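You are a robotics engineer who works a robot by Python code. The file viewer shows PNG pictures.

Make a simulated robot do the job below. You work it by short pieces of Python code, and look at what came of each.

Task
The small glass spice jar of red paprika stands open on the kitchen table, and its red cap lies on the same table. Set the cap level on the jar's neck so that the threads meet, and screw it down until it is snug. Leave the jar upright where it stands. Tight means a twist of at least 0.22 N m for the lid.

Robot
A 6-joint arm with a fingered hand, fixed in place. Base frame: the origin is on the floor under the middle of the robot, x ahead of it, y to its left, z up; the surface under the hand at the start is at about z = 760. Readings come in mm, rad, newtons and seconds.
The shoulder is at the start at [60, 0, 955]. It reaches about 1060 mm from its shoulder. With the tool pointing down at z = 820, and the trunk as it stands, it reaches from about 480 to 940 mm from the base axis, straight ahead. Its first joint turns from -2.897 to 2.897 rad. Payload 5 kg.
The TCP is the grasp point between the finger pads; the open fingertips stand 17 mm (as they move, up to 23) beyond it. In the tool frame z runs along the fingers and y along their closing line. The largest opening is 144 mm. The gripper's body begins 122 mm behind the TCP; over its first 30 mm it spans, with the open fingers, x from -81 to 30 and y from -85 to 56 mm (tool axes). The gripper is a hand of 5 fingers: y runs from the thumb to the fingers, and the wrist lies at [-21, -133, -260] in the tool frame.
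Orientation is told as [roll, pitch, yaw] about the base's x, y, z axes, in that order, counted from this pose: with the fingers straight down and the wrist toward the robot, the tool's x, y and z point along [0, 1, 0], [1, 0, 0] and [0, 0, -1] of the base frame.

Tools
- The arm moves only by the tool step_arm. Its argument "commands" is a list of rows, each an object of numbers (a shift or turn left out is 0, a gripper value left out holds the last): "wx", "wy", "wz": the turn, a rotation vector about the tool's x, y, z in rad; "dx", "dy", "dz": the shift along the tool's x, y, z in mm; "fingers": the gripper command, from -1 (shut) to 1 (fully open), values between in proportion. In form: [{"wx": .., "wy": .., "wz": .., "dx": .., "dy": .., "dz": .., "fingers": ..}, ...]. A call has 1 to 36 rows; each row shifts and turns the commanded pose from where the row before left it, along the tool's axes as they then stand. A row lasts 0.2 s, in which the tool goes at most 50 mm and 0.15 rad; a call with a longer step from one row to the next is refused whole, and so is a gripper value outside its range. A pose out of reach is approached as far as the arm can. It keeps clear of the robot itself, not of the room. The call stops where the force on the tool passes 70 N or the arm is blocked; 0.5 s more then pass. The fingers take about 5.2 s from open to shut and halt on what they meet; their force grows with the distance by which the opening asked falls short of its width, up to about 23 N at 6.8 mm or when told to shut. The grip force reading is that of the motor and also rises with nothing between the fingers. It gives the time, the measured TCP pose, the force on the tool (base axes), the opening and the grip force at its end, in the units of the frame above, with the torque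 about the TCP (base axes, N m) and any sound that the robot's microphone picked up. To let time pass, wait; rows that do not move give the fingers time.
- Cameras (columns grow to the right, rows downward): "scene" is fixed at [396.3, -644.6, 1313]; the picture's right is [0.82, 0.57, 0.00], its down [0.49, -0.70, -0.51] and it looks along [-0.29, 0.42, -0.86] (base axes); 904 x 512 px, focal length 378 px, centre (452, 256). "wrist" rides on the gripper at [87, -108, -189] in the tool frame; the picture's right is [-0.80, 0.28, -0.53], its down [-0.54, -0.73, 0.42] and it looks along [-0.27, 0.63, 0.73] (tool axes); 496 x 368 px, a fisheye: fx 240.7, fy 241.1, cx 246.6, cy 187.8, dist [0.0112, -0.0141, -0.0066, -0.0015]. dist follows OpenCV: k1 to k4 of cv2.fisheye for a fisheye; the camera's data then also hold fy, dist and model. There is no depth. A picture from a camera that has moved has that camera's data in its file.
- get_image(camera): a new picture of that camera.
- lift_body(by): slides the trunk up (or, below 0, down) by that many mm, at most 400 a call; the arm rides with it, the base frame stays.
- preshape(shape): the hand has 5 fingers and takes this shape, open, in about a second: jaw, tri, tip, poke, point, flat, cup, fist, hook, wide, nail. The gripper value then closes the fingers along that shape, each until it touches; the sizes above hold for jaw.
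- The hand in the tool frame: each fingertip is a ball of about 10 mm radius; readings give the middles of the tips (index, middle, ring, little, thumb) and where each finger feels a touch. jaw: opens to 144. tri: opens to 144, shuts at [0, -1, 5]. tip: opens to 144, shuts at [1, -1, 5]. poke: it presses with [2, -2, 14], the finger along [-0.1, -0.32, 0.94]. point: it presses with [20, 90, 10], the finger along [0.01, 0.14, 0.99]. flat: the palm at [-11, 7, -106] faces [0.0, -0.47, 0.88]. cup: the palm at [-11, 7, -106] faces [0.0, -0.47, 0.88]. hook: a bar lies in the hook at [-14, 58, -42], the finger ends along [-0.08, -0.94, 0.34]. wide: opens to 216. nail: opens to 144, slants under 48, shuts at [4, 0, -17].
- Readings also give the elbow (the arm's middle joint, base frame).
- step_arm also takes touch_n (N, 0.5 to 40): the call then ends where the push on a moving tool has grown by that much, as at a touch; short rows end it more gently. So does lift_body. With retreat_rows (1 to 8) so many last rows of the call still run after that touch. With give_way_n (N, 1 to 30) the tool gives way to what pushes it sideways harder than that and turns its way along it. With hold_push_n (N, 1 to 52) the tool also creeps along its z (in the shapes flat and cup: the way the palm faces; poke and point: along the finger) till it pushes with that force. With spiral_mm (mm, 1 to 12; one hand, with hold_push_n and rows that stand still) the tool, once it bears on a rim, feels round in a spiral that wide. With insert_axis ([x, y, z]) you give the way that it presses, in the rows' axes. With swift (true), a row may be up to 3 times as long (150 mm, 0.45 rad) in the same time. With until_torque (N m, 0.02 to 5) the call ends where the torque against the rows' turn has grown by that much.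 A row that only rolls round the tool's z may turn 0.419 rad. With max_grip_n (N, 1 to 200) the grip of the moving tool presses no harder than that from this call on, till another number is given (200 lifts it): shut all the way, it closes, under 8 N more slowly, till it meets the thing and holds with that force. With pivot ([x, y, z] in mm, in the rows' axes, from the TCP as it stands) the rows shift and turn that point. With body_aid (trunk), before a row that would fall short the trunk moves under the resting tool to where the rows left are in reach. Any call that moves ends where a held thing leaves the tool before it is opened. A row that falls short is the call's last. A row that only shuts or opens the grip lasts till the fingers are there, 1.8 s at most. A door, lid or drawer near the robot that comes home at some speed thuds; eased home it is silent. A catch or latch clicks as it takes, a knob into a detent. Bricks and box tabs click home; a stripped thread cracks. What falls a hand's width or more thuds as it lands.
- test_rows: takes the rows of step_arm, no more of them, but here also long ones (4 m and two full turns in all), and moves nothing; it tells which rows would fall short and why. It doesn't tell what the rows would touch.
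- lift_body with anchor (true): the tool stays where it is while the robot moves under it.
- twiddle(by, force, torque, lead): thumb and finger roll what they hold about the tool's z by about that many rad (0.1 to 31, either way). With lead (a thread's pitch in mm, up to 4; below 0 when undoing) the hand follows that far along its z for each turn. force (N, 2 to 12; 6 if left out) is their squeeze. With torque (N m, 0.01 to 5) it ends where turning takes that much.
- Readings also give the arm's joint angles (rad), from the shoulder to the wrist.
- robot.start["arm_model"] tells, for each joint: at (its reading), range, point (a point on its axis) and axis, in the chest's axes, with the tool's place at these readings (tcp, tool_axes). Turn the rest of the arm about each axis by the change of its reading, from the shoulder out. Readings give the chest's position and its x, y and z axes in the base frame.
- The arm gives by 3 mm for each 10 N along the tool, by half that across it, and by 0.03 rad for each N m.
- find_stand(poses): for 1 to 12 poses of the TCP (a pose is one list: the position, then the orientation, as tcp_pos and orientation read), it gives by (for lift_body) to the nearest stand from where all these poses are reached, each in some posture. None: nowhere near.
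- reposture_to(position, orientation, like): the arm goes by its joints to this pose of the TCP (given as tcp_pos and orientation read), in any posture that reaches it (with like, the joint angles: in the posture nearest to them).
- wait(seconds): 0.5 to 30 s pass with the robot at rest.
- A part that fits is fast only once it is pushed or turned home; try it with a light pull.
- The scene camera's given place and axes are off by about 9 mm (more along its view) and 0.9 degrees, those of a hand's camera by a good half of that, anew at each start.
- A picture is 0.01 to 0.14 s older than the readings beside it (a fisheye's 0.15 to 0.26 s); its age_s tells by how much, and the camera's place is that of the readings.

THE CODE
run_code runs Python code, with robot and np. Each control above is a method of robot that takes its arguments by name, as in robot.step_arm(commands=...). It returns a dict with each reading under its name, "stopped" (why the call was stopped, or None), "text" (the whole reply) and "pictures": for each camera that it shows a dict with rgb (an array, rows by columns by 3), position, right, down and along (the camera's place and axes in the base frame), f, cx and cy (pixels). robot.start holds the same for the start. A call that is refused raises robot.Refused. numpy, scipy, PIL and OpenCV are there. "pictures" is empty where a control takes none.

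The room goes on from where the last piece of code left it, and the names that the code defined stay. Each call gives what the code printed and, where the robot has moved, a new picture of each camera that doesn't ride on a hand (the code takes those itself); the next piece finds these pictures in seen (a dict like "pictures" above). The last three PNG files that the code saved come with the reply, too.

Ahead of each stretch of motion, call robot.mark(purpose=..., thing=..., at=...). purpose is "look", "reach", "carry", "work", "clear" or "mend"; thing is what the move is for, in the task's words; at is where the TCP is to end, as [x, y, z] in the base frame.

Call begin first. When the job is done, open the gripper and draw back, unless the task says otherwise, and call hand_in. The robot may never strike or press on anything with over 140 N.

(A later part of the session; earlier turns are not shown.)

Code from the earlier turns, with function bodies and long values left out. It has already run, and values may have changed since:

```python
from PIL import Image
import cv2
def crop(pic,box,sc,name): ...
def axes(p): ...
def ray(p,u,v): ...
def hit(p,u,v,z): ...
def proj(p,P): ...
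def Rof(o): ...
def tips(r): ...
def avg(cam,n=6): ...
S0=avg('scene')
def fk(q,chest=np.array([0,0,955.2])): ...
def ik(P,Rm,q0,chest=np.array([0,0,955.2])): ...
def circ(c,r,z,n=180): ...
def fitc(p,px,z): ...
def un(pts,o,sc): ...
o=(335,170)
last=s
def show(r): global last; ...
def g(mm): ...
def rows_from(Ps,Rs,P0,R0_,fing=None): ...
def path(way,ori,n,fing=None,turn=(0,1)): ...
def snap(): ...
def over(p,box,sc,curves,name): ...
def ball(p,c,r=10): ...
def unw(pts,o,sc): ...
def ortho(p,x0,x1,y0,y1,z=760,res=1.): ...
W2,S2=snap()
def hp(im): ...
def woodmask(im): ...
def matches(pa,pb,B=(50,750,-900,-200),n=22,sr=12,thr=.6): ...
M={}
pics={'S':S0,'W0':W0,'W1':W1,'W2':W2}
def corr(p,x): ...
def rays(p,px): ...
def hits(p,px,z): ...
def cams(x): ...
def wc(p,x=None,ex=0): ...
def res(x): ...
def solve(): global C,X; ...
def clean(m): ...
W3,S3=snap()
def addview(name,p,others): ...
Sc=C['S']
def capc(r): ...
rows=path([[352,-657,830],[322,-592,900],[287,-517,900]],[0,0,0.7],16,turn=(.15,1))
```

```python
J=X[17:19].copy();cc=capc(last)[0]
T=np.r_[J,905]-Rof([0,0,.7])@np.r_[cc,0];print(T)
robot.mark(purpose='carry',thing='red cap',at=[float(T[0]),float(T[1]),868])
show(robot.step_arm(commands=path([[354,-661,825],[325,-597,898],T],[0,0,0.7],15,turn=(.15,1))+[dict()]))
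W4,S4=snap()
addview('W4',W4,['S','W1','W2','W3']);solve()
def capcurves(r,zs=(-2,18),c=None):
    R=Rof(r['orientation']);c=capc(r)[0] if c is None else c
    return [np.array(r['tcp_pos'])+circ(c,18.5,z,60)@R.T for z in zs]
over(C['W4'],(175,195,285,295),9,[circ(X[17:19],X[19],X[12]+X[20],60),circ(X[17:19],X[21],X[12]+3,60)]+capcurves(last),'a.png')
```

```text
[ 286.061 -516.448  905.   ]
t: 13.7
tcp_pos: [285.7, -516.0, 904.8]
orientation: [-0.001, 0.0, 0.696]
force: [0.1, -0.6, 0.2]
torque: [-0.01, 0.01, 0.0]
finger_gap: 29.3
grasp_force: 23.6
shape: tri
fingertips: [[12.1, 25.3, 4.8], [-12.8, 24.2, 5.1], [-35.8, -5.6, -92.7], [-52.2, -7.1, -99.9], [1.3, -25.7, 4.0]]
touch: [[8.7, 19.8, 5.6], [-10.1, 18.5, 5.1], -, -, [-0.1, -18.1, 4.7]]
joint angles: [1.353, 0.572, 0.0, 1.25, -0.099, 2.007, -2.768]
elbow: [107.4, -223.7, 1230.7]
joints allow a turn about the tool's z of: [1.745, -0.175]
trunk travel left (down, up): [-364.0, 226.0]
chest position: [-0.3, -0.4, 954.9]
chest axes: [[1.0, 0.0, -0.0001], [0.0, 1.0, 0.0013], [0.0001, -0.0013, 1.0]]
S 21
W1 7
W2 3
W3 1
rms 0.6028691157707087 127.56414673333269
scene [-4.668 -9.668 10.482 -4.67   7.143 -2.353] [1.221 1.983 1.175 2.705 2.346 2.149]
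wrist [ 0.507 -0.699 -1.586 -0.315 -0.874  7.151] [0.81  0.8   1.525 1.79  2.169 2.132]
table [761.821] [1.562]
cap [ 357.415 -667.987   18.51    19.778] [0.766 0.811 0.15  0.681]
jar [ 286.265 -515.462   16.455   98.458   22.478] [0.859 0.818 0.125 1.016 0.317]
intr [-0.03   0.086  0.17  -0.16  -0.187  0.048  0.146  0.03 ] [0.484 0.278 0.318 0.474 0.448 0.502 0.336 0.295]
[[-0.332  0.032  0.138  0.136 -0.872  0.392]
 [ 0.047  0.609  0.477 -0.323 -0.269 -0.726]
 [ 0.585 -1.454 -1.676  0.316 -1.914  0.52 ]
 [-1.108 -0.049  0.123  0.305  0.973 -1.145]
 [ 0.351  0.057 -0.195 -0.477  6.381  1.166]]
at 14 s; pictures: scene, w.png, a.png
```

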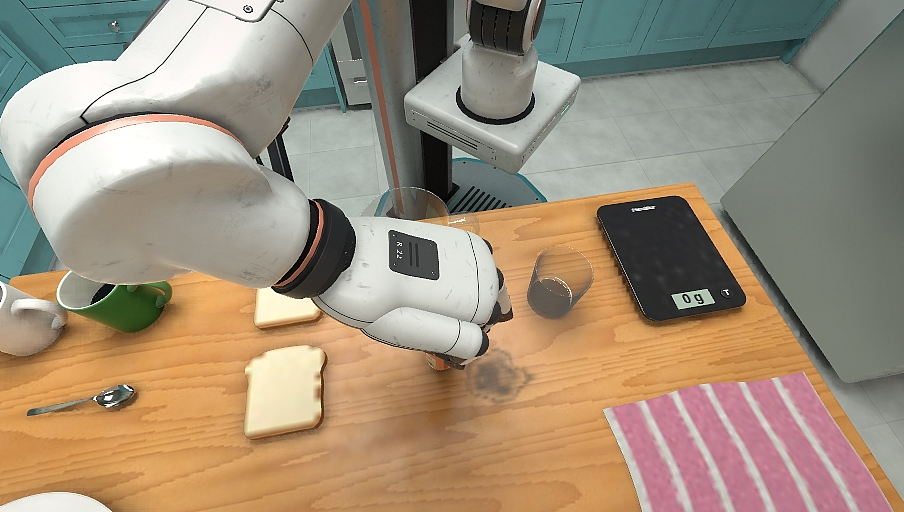

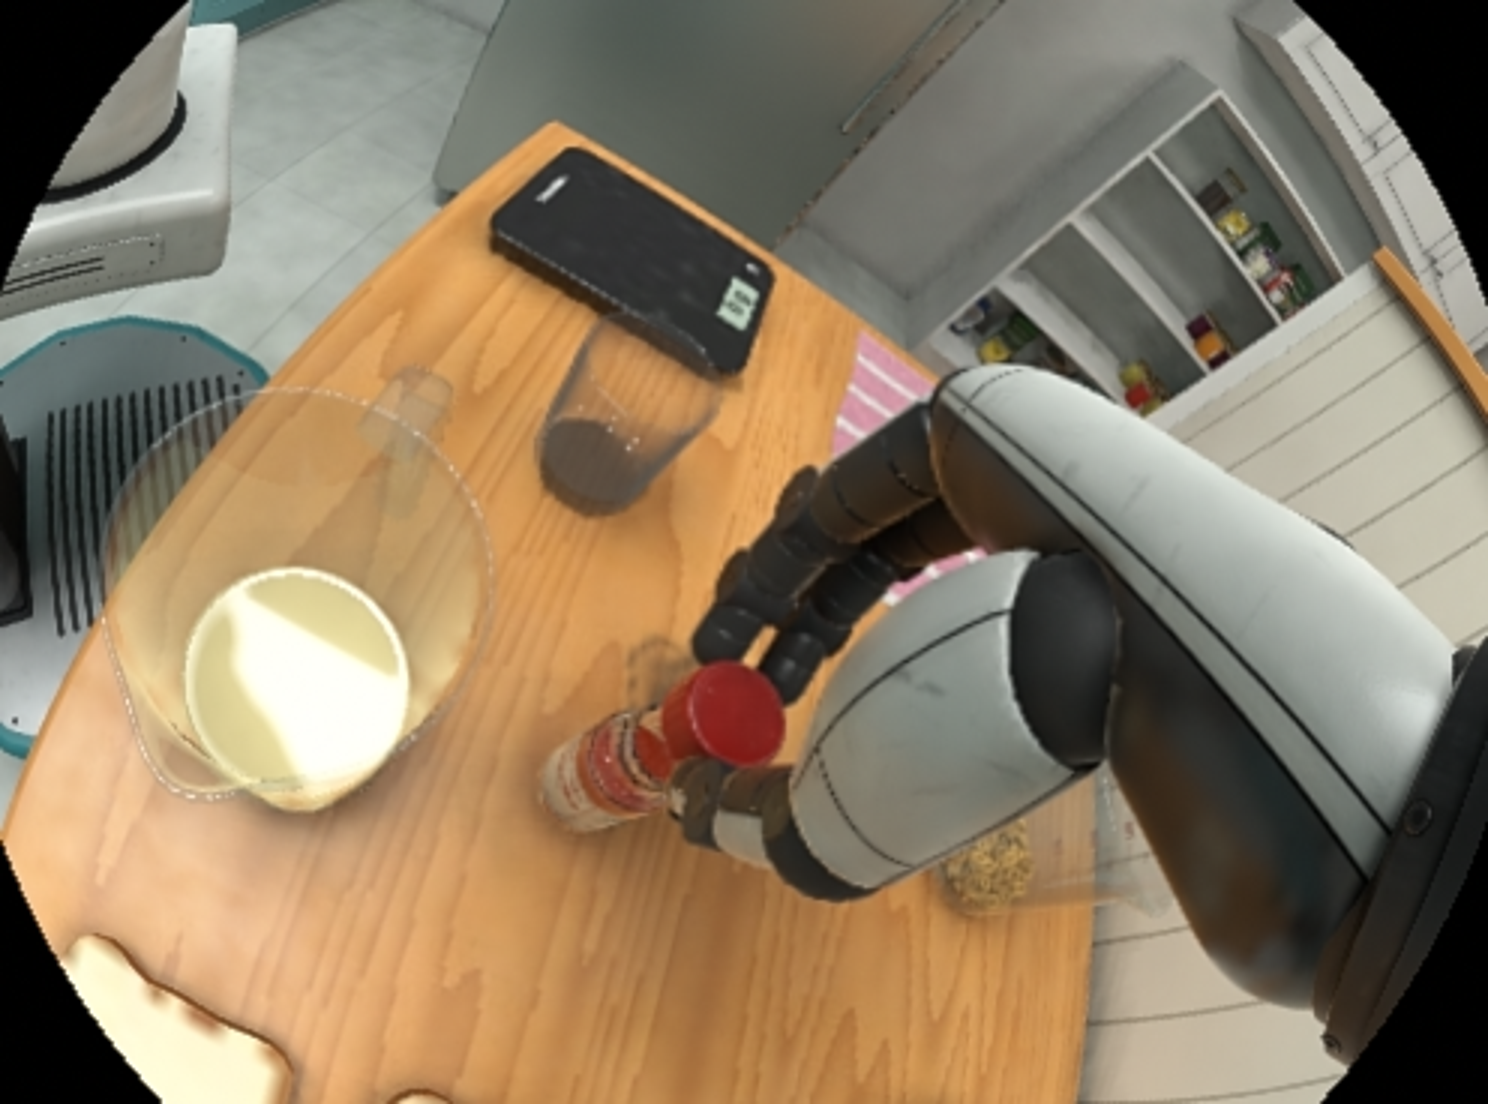

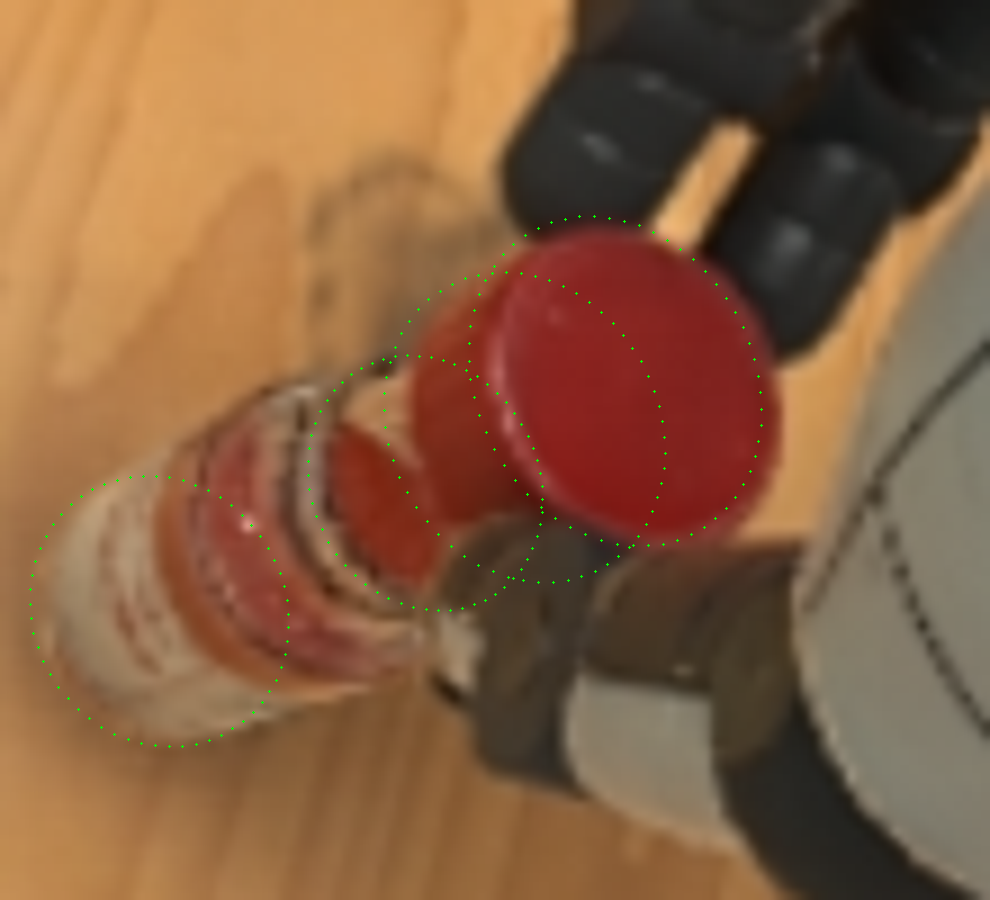

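```python
o4=(175,195)
captop4=unw([(600,228),(680,248),(750,315),(781,410),(765,500),(730,537),(680,549),(600,530),(535,470),(492,390),(495,310),(535,250)],o4,9)
capbot4=unw([(410,400),(418,350),(445,308),(418,460),(445,515)],o4,9)
jarrim4=unw([(310,450),(325,395),(385,358),(320,515),(360,575),(420,606)],o4,9)
jarbase4=unw([(42,590),(55,650),(100,712),(170,745),(230,735),(60,525)],o4,9)
jug4=unw([(300,389),(400,418),(470,495),(493,590),(465,680),(400,752),(200,410),(130,485),(105,570)],(0,0),3)
for p in (W4,wc(W4),C['W4']):
  for zt in (759,762):
    print(zt,'capT',fitc(p,captop4,zt+127.6+19.6),'capB',fitc(p,capbot4,zt+127.6),'rim',fitc(p,jarrim4,zt+98.5),'base',fitc(p,jarbase4,zt+3))
for z in (895,905,915): print(z,fitc(C['W4'],jug4,z),fitc(C['S'],un([(370,86),(480,115),(560,205),(575,280),(520,390),(430,437),(330,453),(240,432),(275,100)],o,5),z))
crop(W4,(175,222,240,284),16,'a.png')
crop(W4,(212,212,270,264),16,'b.png')
```

```text
759 capT [ 286.792 -516.131   18.227    0.538] capB [ 287.649 -515.873   18.74     0.065] rim [ 286.428 -514.856   16.403    0.248] base [ 289.049 -515.72    23.286    0.18 ]
762 capT [ 284.572 -516.176   17.935    0.529] capB [ 285.626 -515.918   18.469    0.064] rim [ 284.67  -514.909   16.195    0.245] base [ 287.773 -515.75    23.076    0.179]
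759 capT [ 286.892 -515.656   18.35     0.527] capB [ 287.714 -515.364   18.945    0.065] rim [ 286.255 -514.15    16.53     0.248] base [ 288.359 -514.529   23.372    0.186]
762 capT [ 284.682 -515.708   18.059    0.519] capB [ 285.699 -515.415   18.673    0.064] rim [ 284.505 -514.21    16.322    0.245] base [ 287.09  -514.568   23.162    0.184]
759 capT [ 288.775 -516.589   18.482    0.523] capB [ 289.55  -516.321   19.017    0.064] rim [ 288.184 -515.119   16.594    0.244] base [ 290.619 -515.607   23.436    0.182]
762 capT [ 286.541 -516.63    18.19     0.514] capB [ 287.514 -516.361   18.745    0.063] rim [ 286.413 -515.17    16.386    0.241] base [ 289.333 -515.639   23.226    0.18 ]
895 [ 174.729 -426.585   62.035    0.774] [ 165.795 -425.849   60.139    0.747]
905 [ 173.369 -431.189   58.949    0.735] [ 171.082 -430.927   58.687    0.729]
915 [ 172.01  -435.794   55.863    0.697] [ 176.369 -436.005   57.234    0.711]
at 14 s; pictures: a.png, b.png
```

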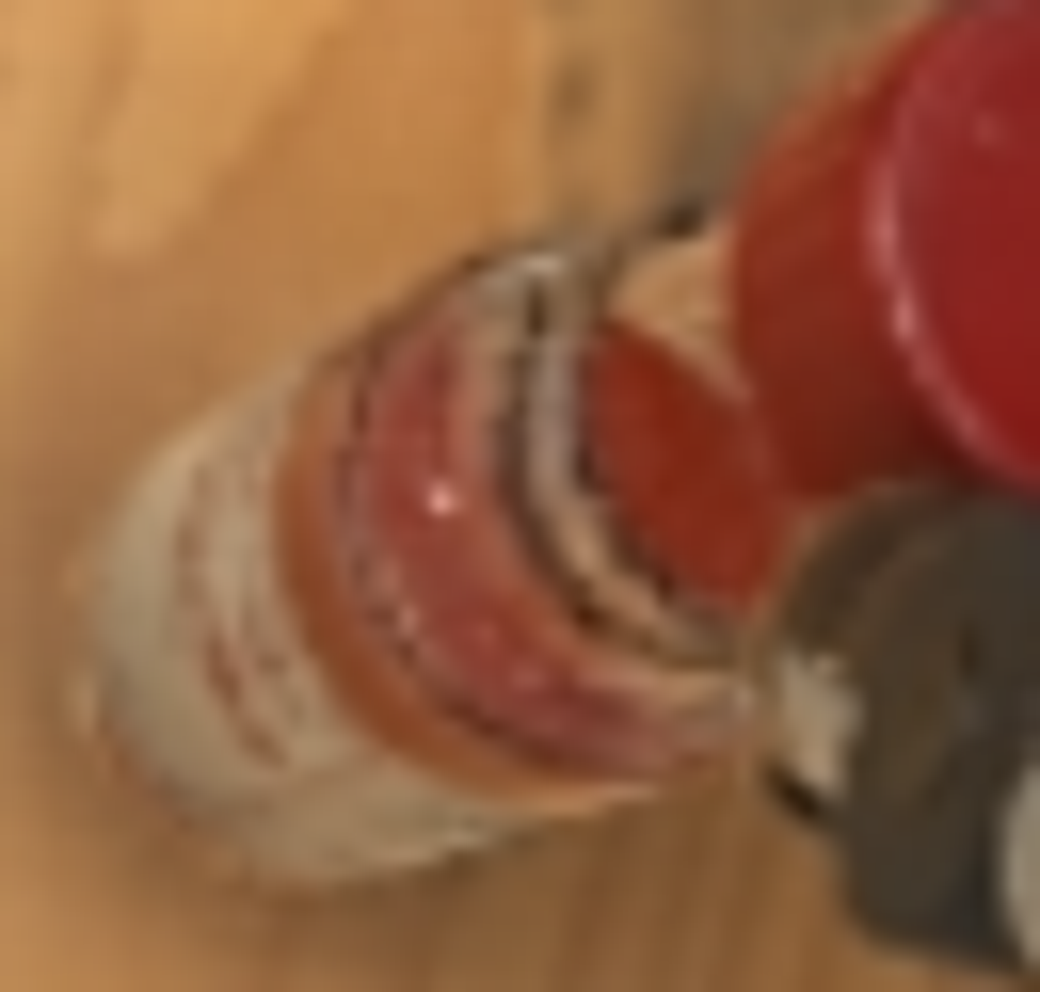

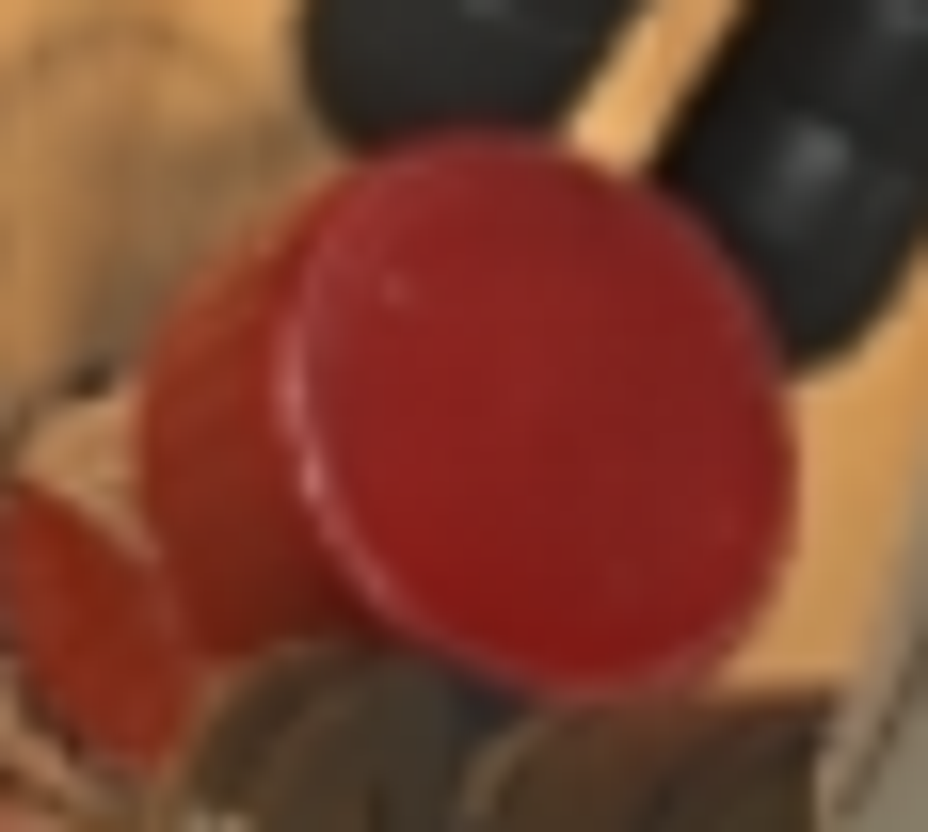

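```python
robot.mark(purpose='carry',thing='red cap',at=[285.8,-515,868])
d=Rof(last['orientation']).T@np.array([0.0,1.0,0])
rows=[dict(dx=float(d[0]/4),dy=float(d[1]/4),dz=5) for i in range(4)]+[dict(dz=3.5)]+[dict(dz=1.5)]*16
show(robot.step_arm(commands=rows,touch_n=3))
W5,S5=snap()
crop(W5,(175,195,285,295),9,'a.png')
```

```text
t: 16.5
tcp_pos: [286.3, -515.2, 876.4]
orientation: [0.003, 0.0, 0.695]
force: [0.0, 0.1, 1.1]
torque: [-0.04, 0.04, 0.02]
finger_gap: 29.5
grasp_force: 23.2
shape: tri
fingertips: [[12.2, 24.8, 4.3], [-13.1, 24.8, 6.0], [-35.8, -5.6, -92.7], [-52.2, -7.1, -99.9], [-0.2, -26.5, 4.1]]
touch: [[9.1, 18.2, 4.8], [-9.5, 19.1, 4.8], -, -, [-1.3, -18.3, 3.7]]
joint angles: [1.351, 0.588, 0.0, 1.297, -0.063, 1.932, -2.759]
elbow: [110.1, -223.7, 1230.0]
joints allow a turn about the tool's z of: [1.571, -0.175]
trunk travel left (down, up): [-364.0, 226.0]
chest position: [-0.3, -0.5, 954.8]
chest axes: [[1.0, 0.0, -0.0001], [0.0, 1.0, 0.0013], [0.0001, -0.0013, 1.0]]
stopped in row 11: the force on the tool changed by as much as was asked; the commanded pose now lies on the row's line, as far along as the tool got
at 16 s; pictures: scene, w.png, a.png
```

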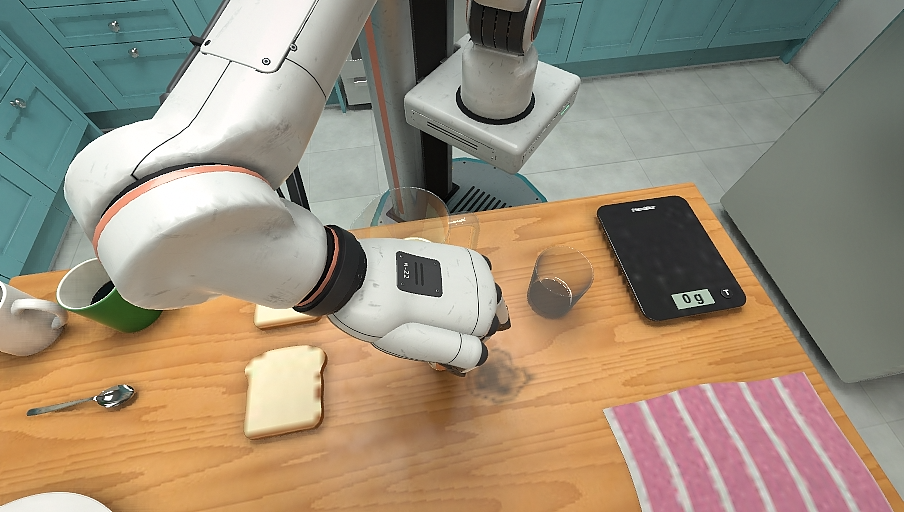

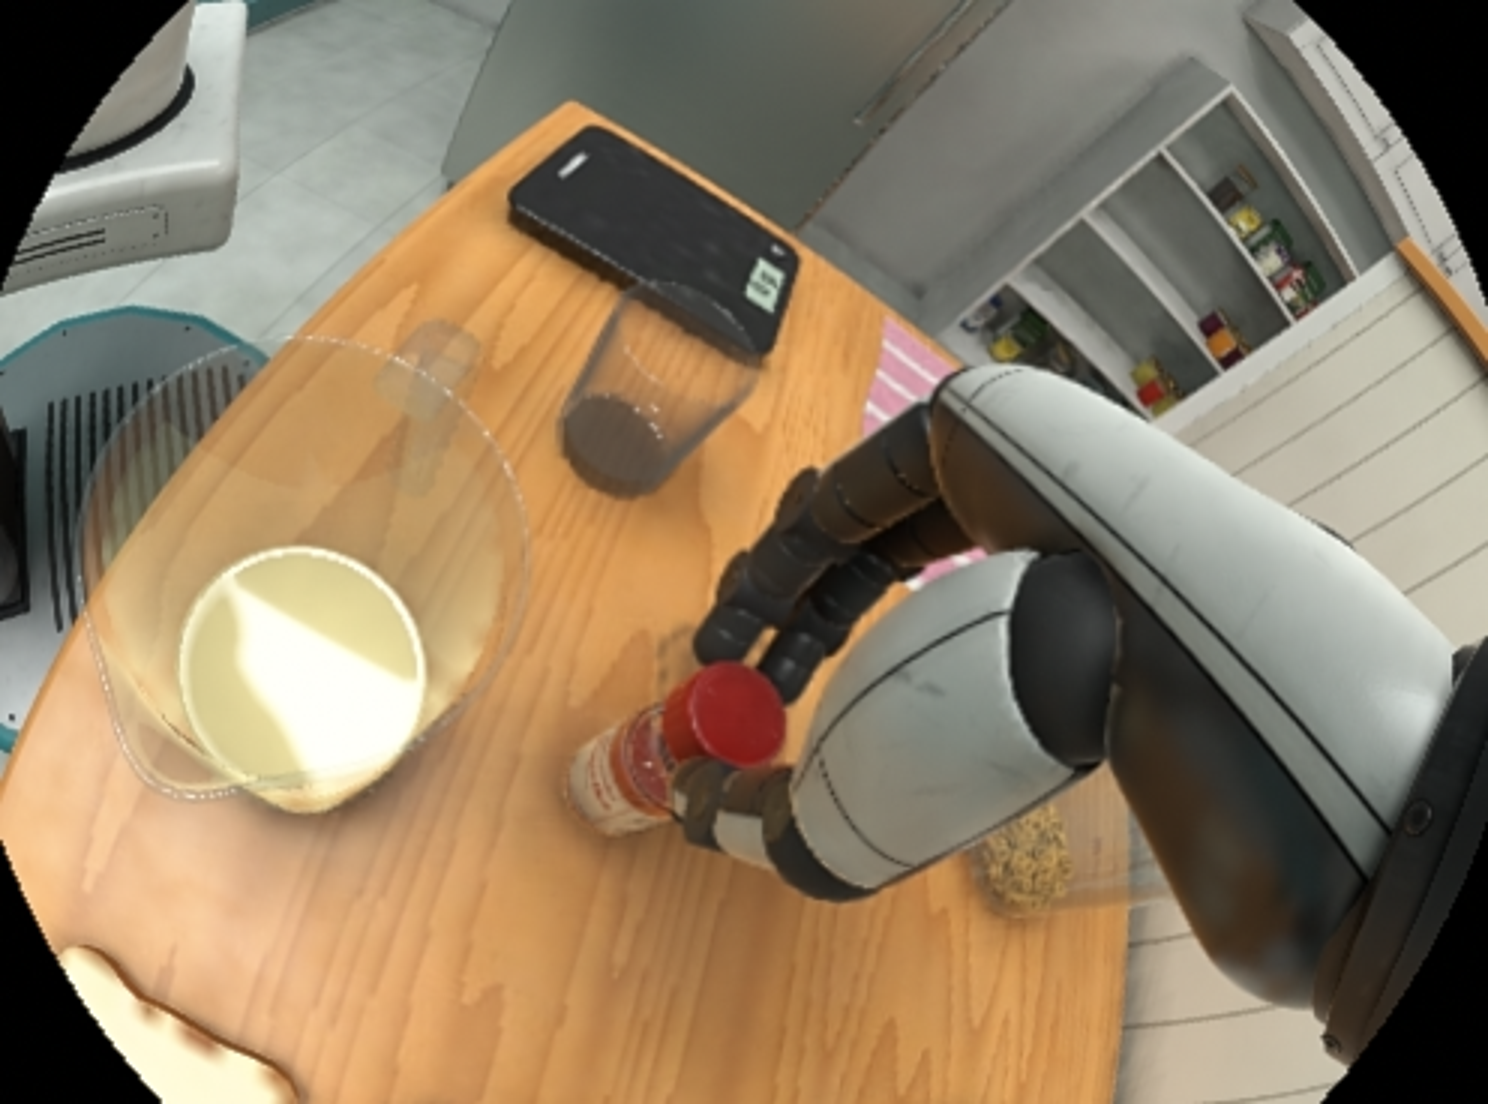

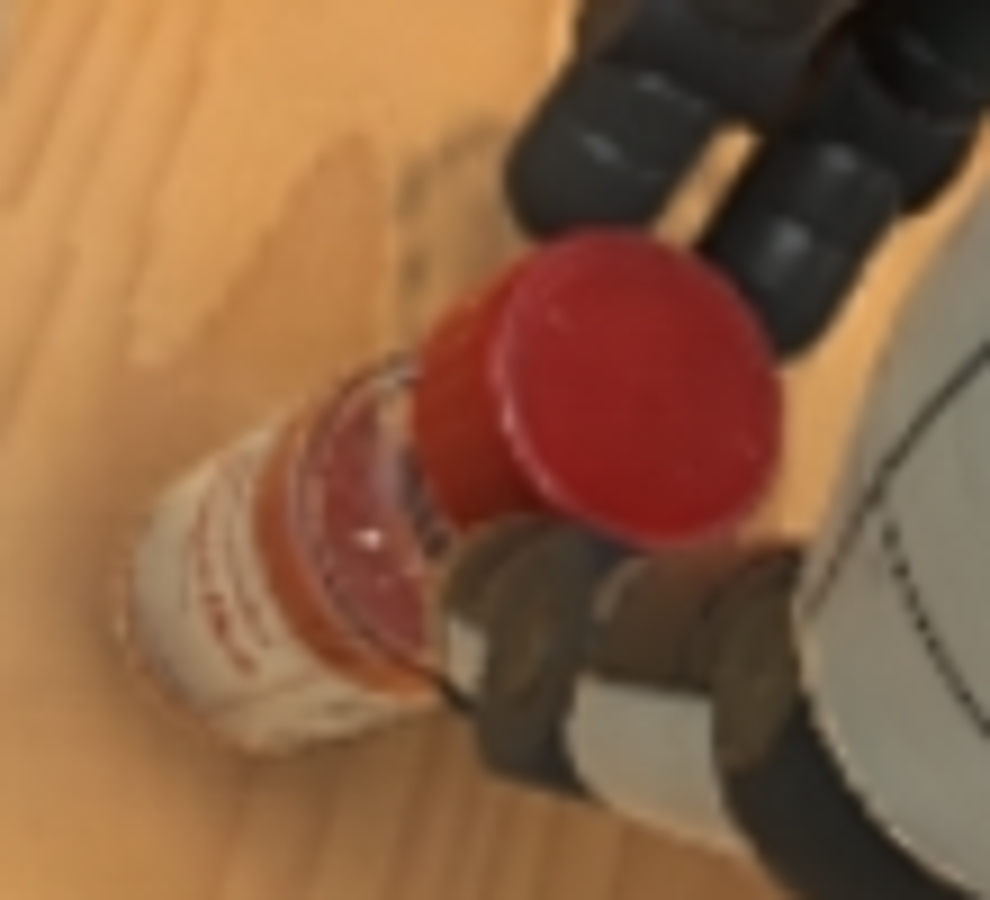

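```python
robot.mark(purpose='work',thing='red cap',at=[286,-515,870])
show(robot.step_arm(commands=[dict()]*6,hold_push_n=7))
W6,S6=snap()
crop(W6,(175,195,285,295),9,'a.png')
```

```text
t: 17.8
tcp_pos: [286.7, -515.0, 876.7]
orientation: [0.001, 0.0, 0.695]
force: [0.1, 0.0, 7.0]
mean force: [0.05, 0.57, 5.93]
torque: [-0.07, -0.02, 0.0]
finger_gap: 29.4
grasp_force: 22.9
shape: tri
fingertips: [[12.2, 24.8, 4.3], [-13.1, 24.8, 6.0], [-35.8, -5.6, -92.7], [-52.2, -7.1, -99.9], [-0.2, -26.5, 4.1]]
touch: [[9.3, 18.0, 4.2], [-9.1, 19.0, 3.7], -, -, [-0.5, -18.5, 3.3]]
joint angles: [1.351, 0.592, 0.0, 1.295, -0.061, 1.93, -2.759]
elbow: [106.4, -221.4, 1227.9]
joints allow a turn about the tool's z of: [1.571, -0.175]
trunk travel left (down, up): [-364.0, 226.0]
chest position: [-0.4, -1.1, 954.9]
chest axes: [[1.0, 0.0, 0.0001], [0.0, 1.0, 0.001], [-0.0001, -0.001, 1.0]]
at 18 s; pictures: scene, w.png, a.png
```

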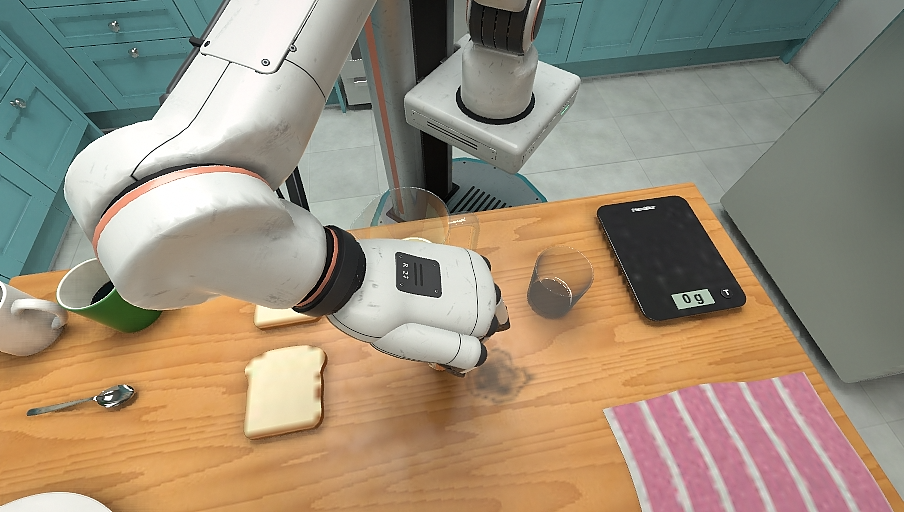

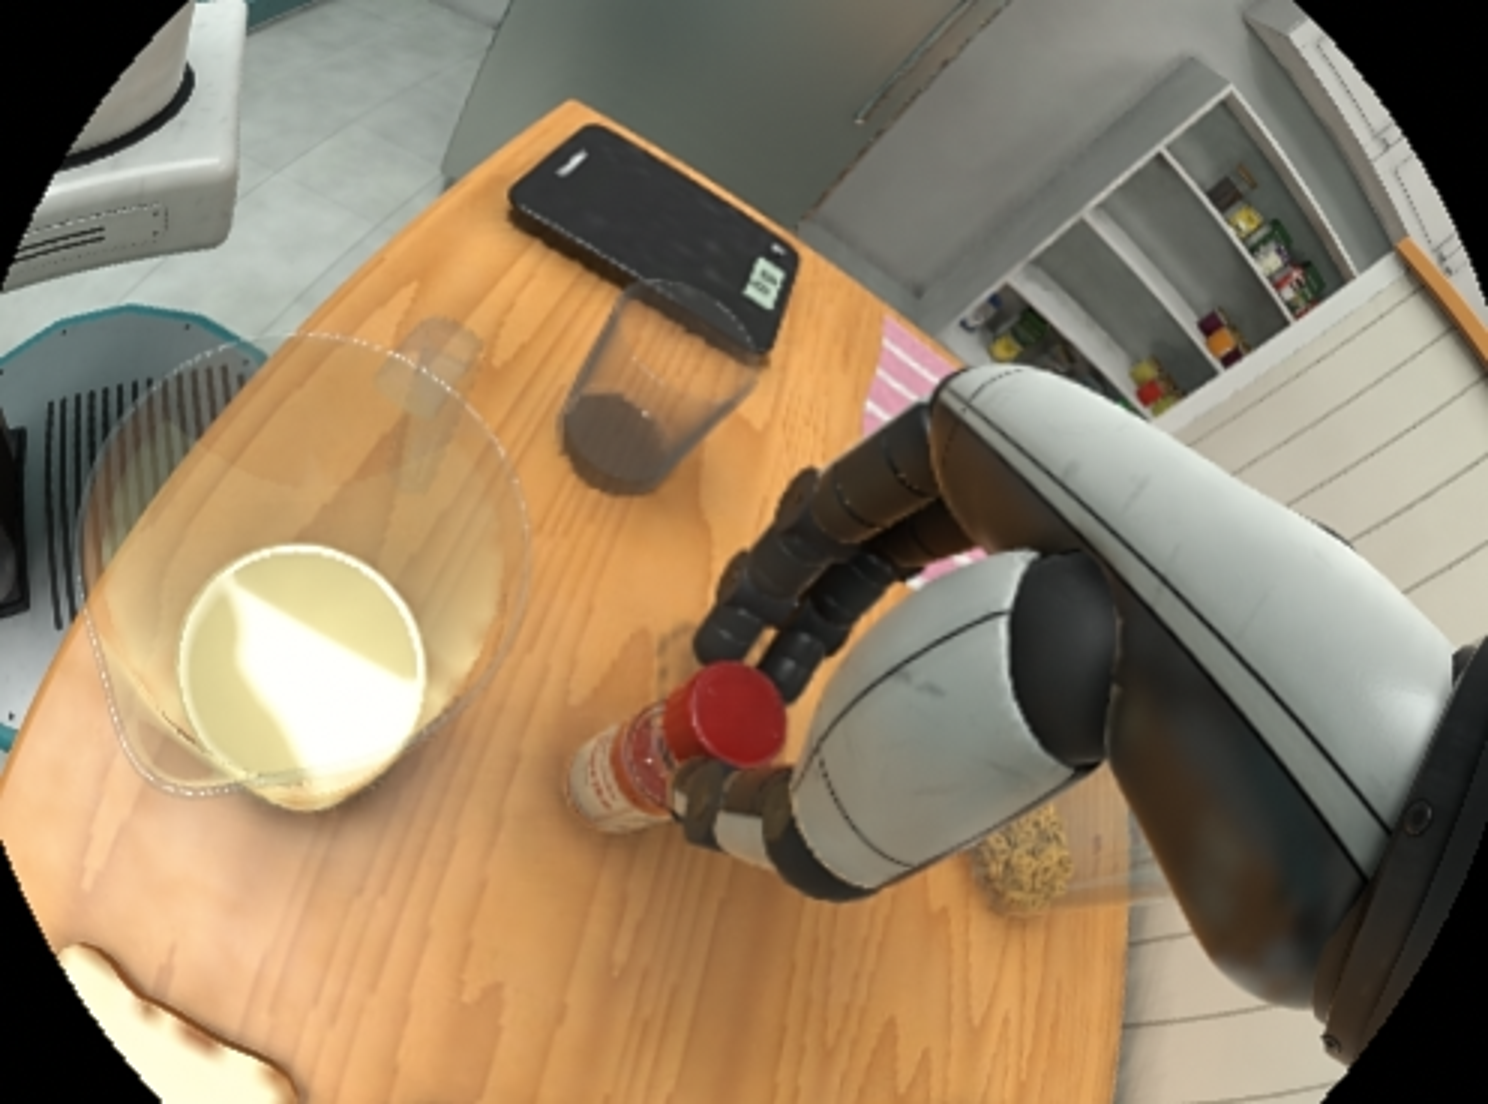

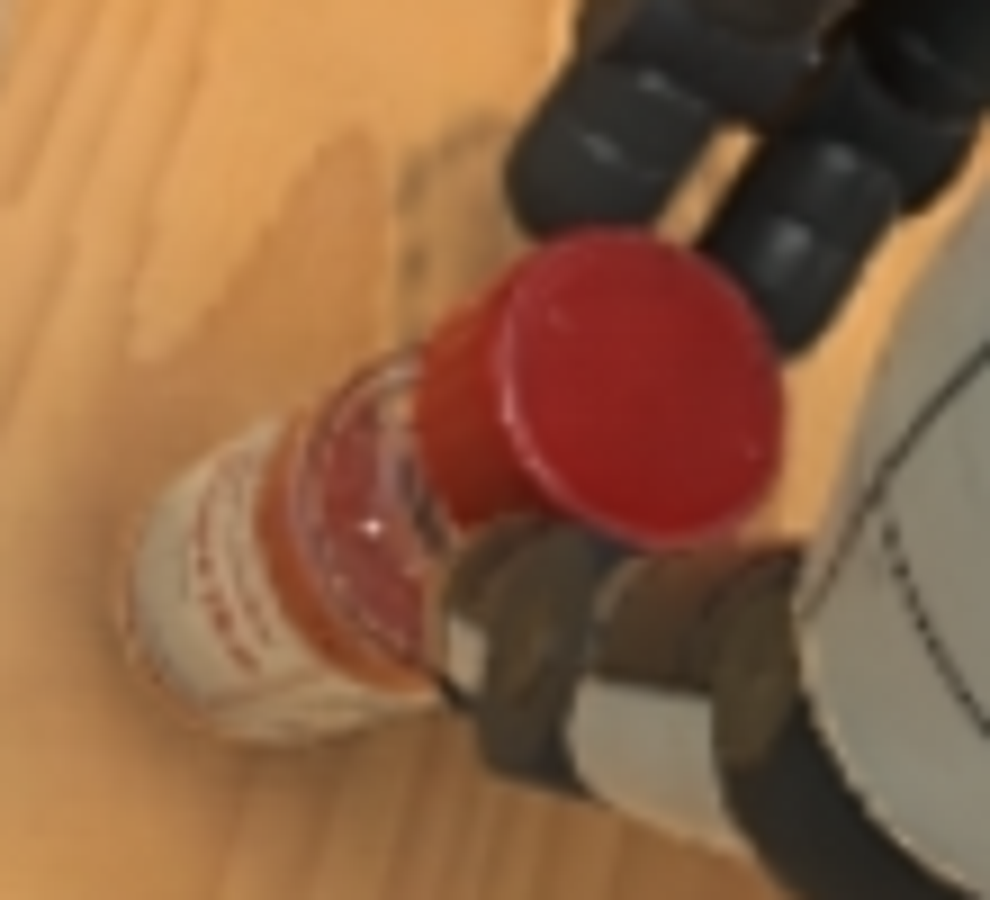

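```python
def side(p,c=(287.3,-515.5),hw=40,z0=735,z1=910,sc=6,grid=True):
    p=wc(p) if p.get('model')=='fisheye' else dict(C['S'],rgb=p['rgb'])
    v=np.array(c)-p['position'][:2];v/=np.linalg.norm(v);rt=np.array([v[1],-v[0]])
    U,Z=np.meshgrid(np.arange(-hw,hw,1/sc),np.arange(z1,z0,-1/sc));P=np.c_[c[0]+U.ravel()*rt[0],c[1]+U.ravel()*rt[1],Z.ravel()]
    uv=proj(p,P)-(0 if p.get('model')=='fisheye' else .5)
    im=cv2.remap(p['rgb'],uv[:,0].reshape(U.shape).astype('f4'),uv[:,1].reshape(U.shape).astype('f4'),cv2.INTER_CUBIC)
    if grid:
        for u in (-22.5,-18.5,0,18.5,22.5): im[::8,int((u+hw)*sc)]=(0,255,0)
    return im
Image.fromarray(np.hstack([side(p,z0=710,z1=945,sc=6) for p in (W4,W5,W6)])).save('a.png')
Image.fromarray(np.hstack([side(p,z0=600,z1=945,sc=4) for p in (W3,W2,S0)])).save('b.png')
print(wc(W6)['position'])
```

```text
[ 146.382 -518.314 1066.928]
at 18 s; pictures: a.png, b.png
```

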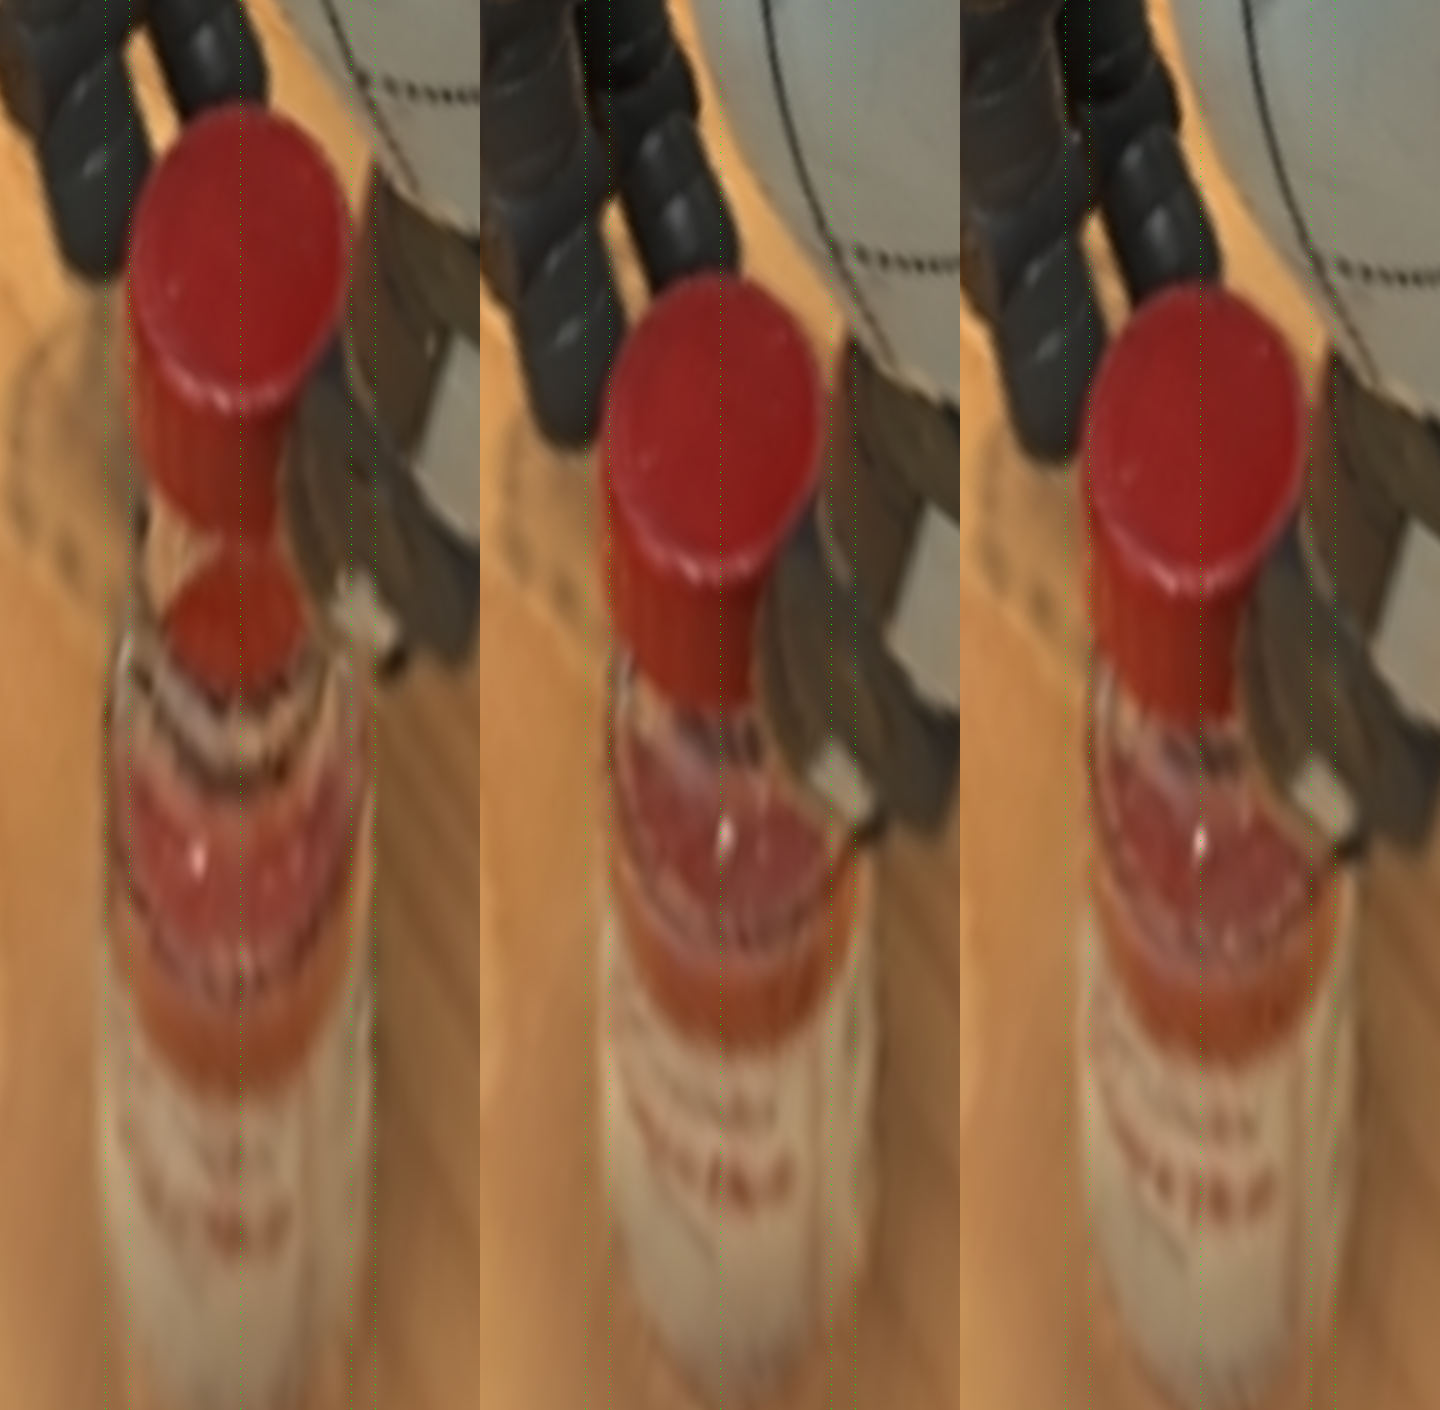

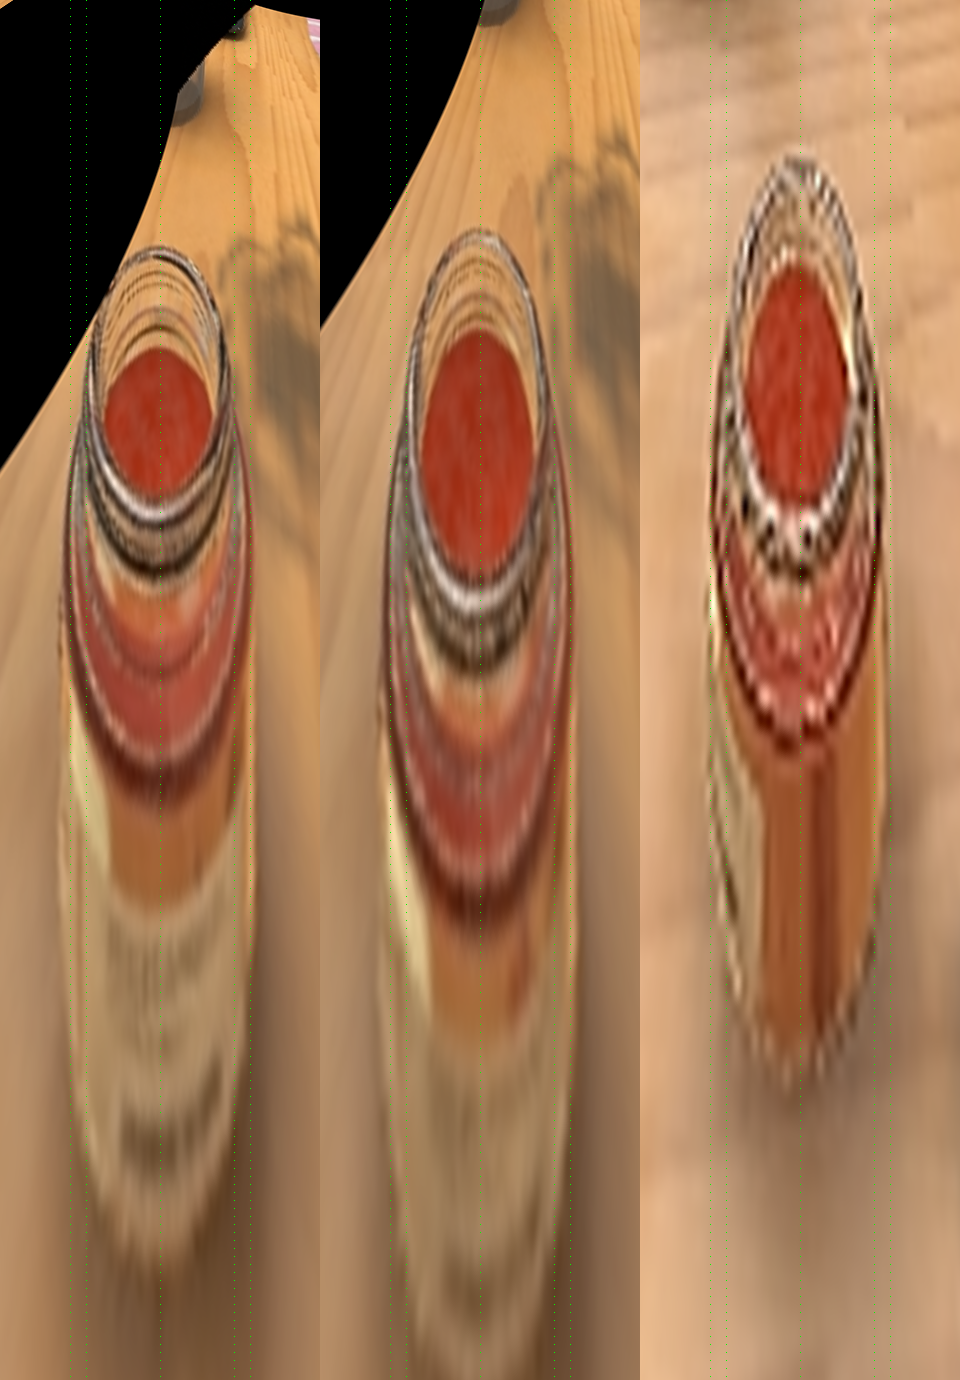

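```python
for p in (W5,W6):
    m=[k for k in matches(wc(W4),wc(p),B=(50,600,-800,-300),n=18,thr=.7) if np.hypot(k[2][0]-172,k[2][1]+400)>110];d=np.array([k[3] for k in m]);print(len(d),np.median(d,0),d.std(0))
def gridded(p,B,z,res):
    im=ortho(p,*B,z=z,res=res)
    for x in range(B[0],B[1],10): im[::6,int((x-B[0])/res)]=(0,255,0)
    for y in range(B[3],B[2],-10): im[int((B[3]-y)/res),::6]=(0,255,0)
    return im
Image.fromarray(np.vstack([gridded(wc(p),(230,400,-560,-470),760,.16) for p in (W4,W6)])).save('a.png')
Image.fromarray(np.hstack([np.array(Image.fromarray(p['rgb']).crop((415,335,475,385)).resize((600,500),Image.BICUBIC)) for p in (S0,S4,S6)])).save('b.png')
```

```text
49 [1.592 3.71 ] [1.498 1.886]
51 [0.282 3.29 ] [1.278 2.047]
at 18 s; pictures: a.png, b.png
```

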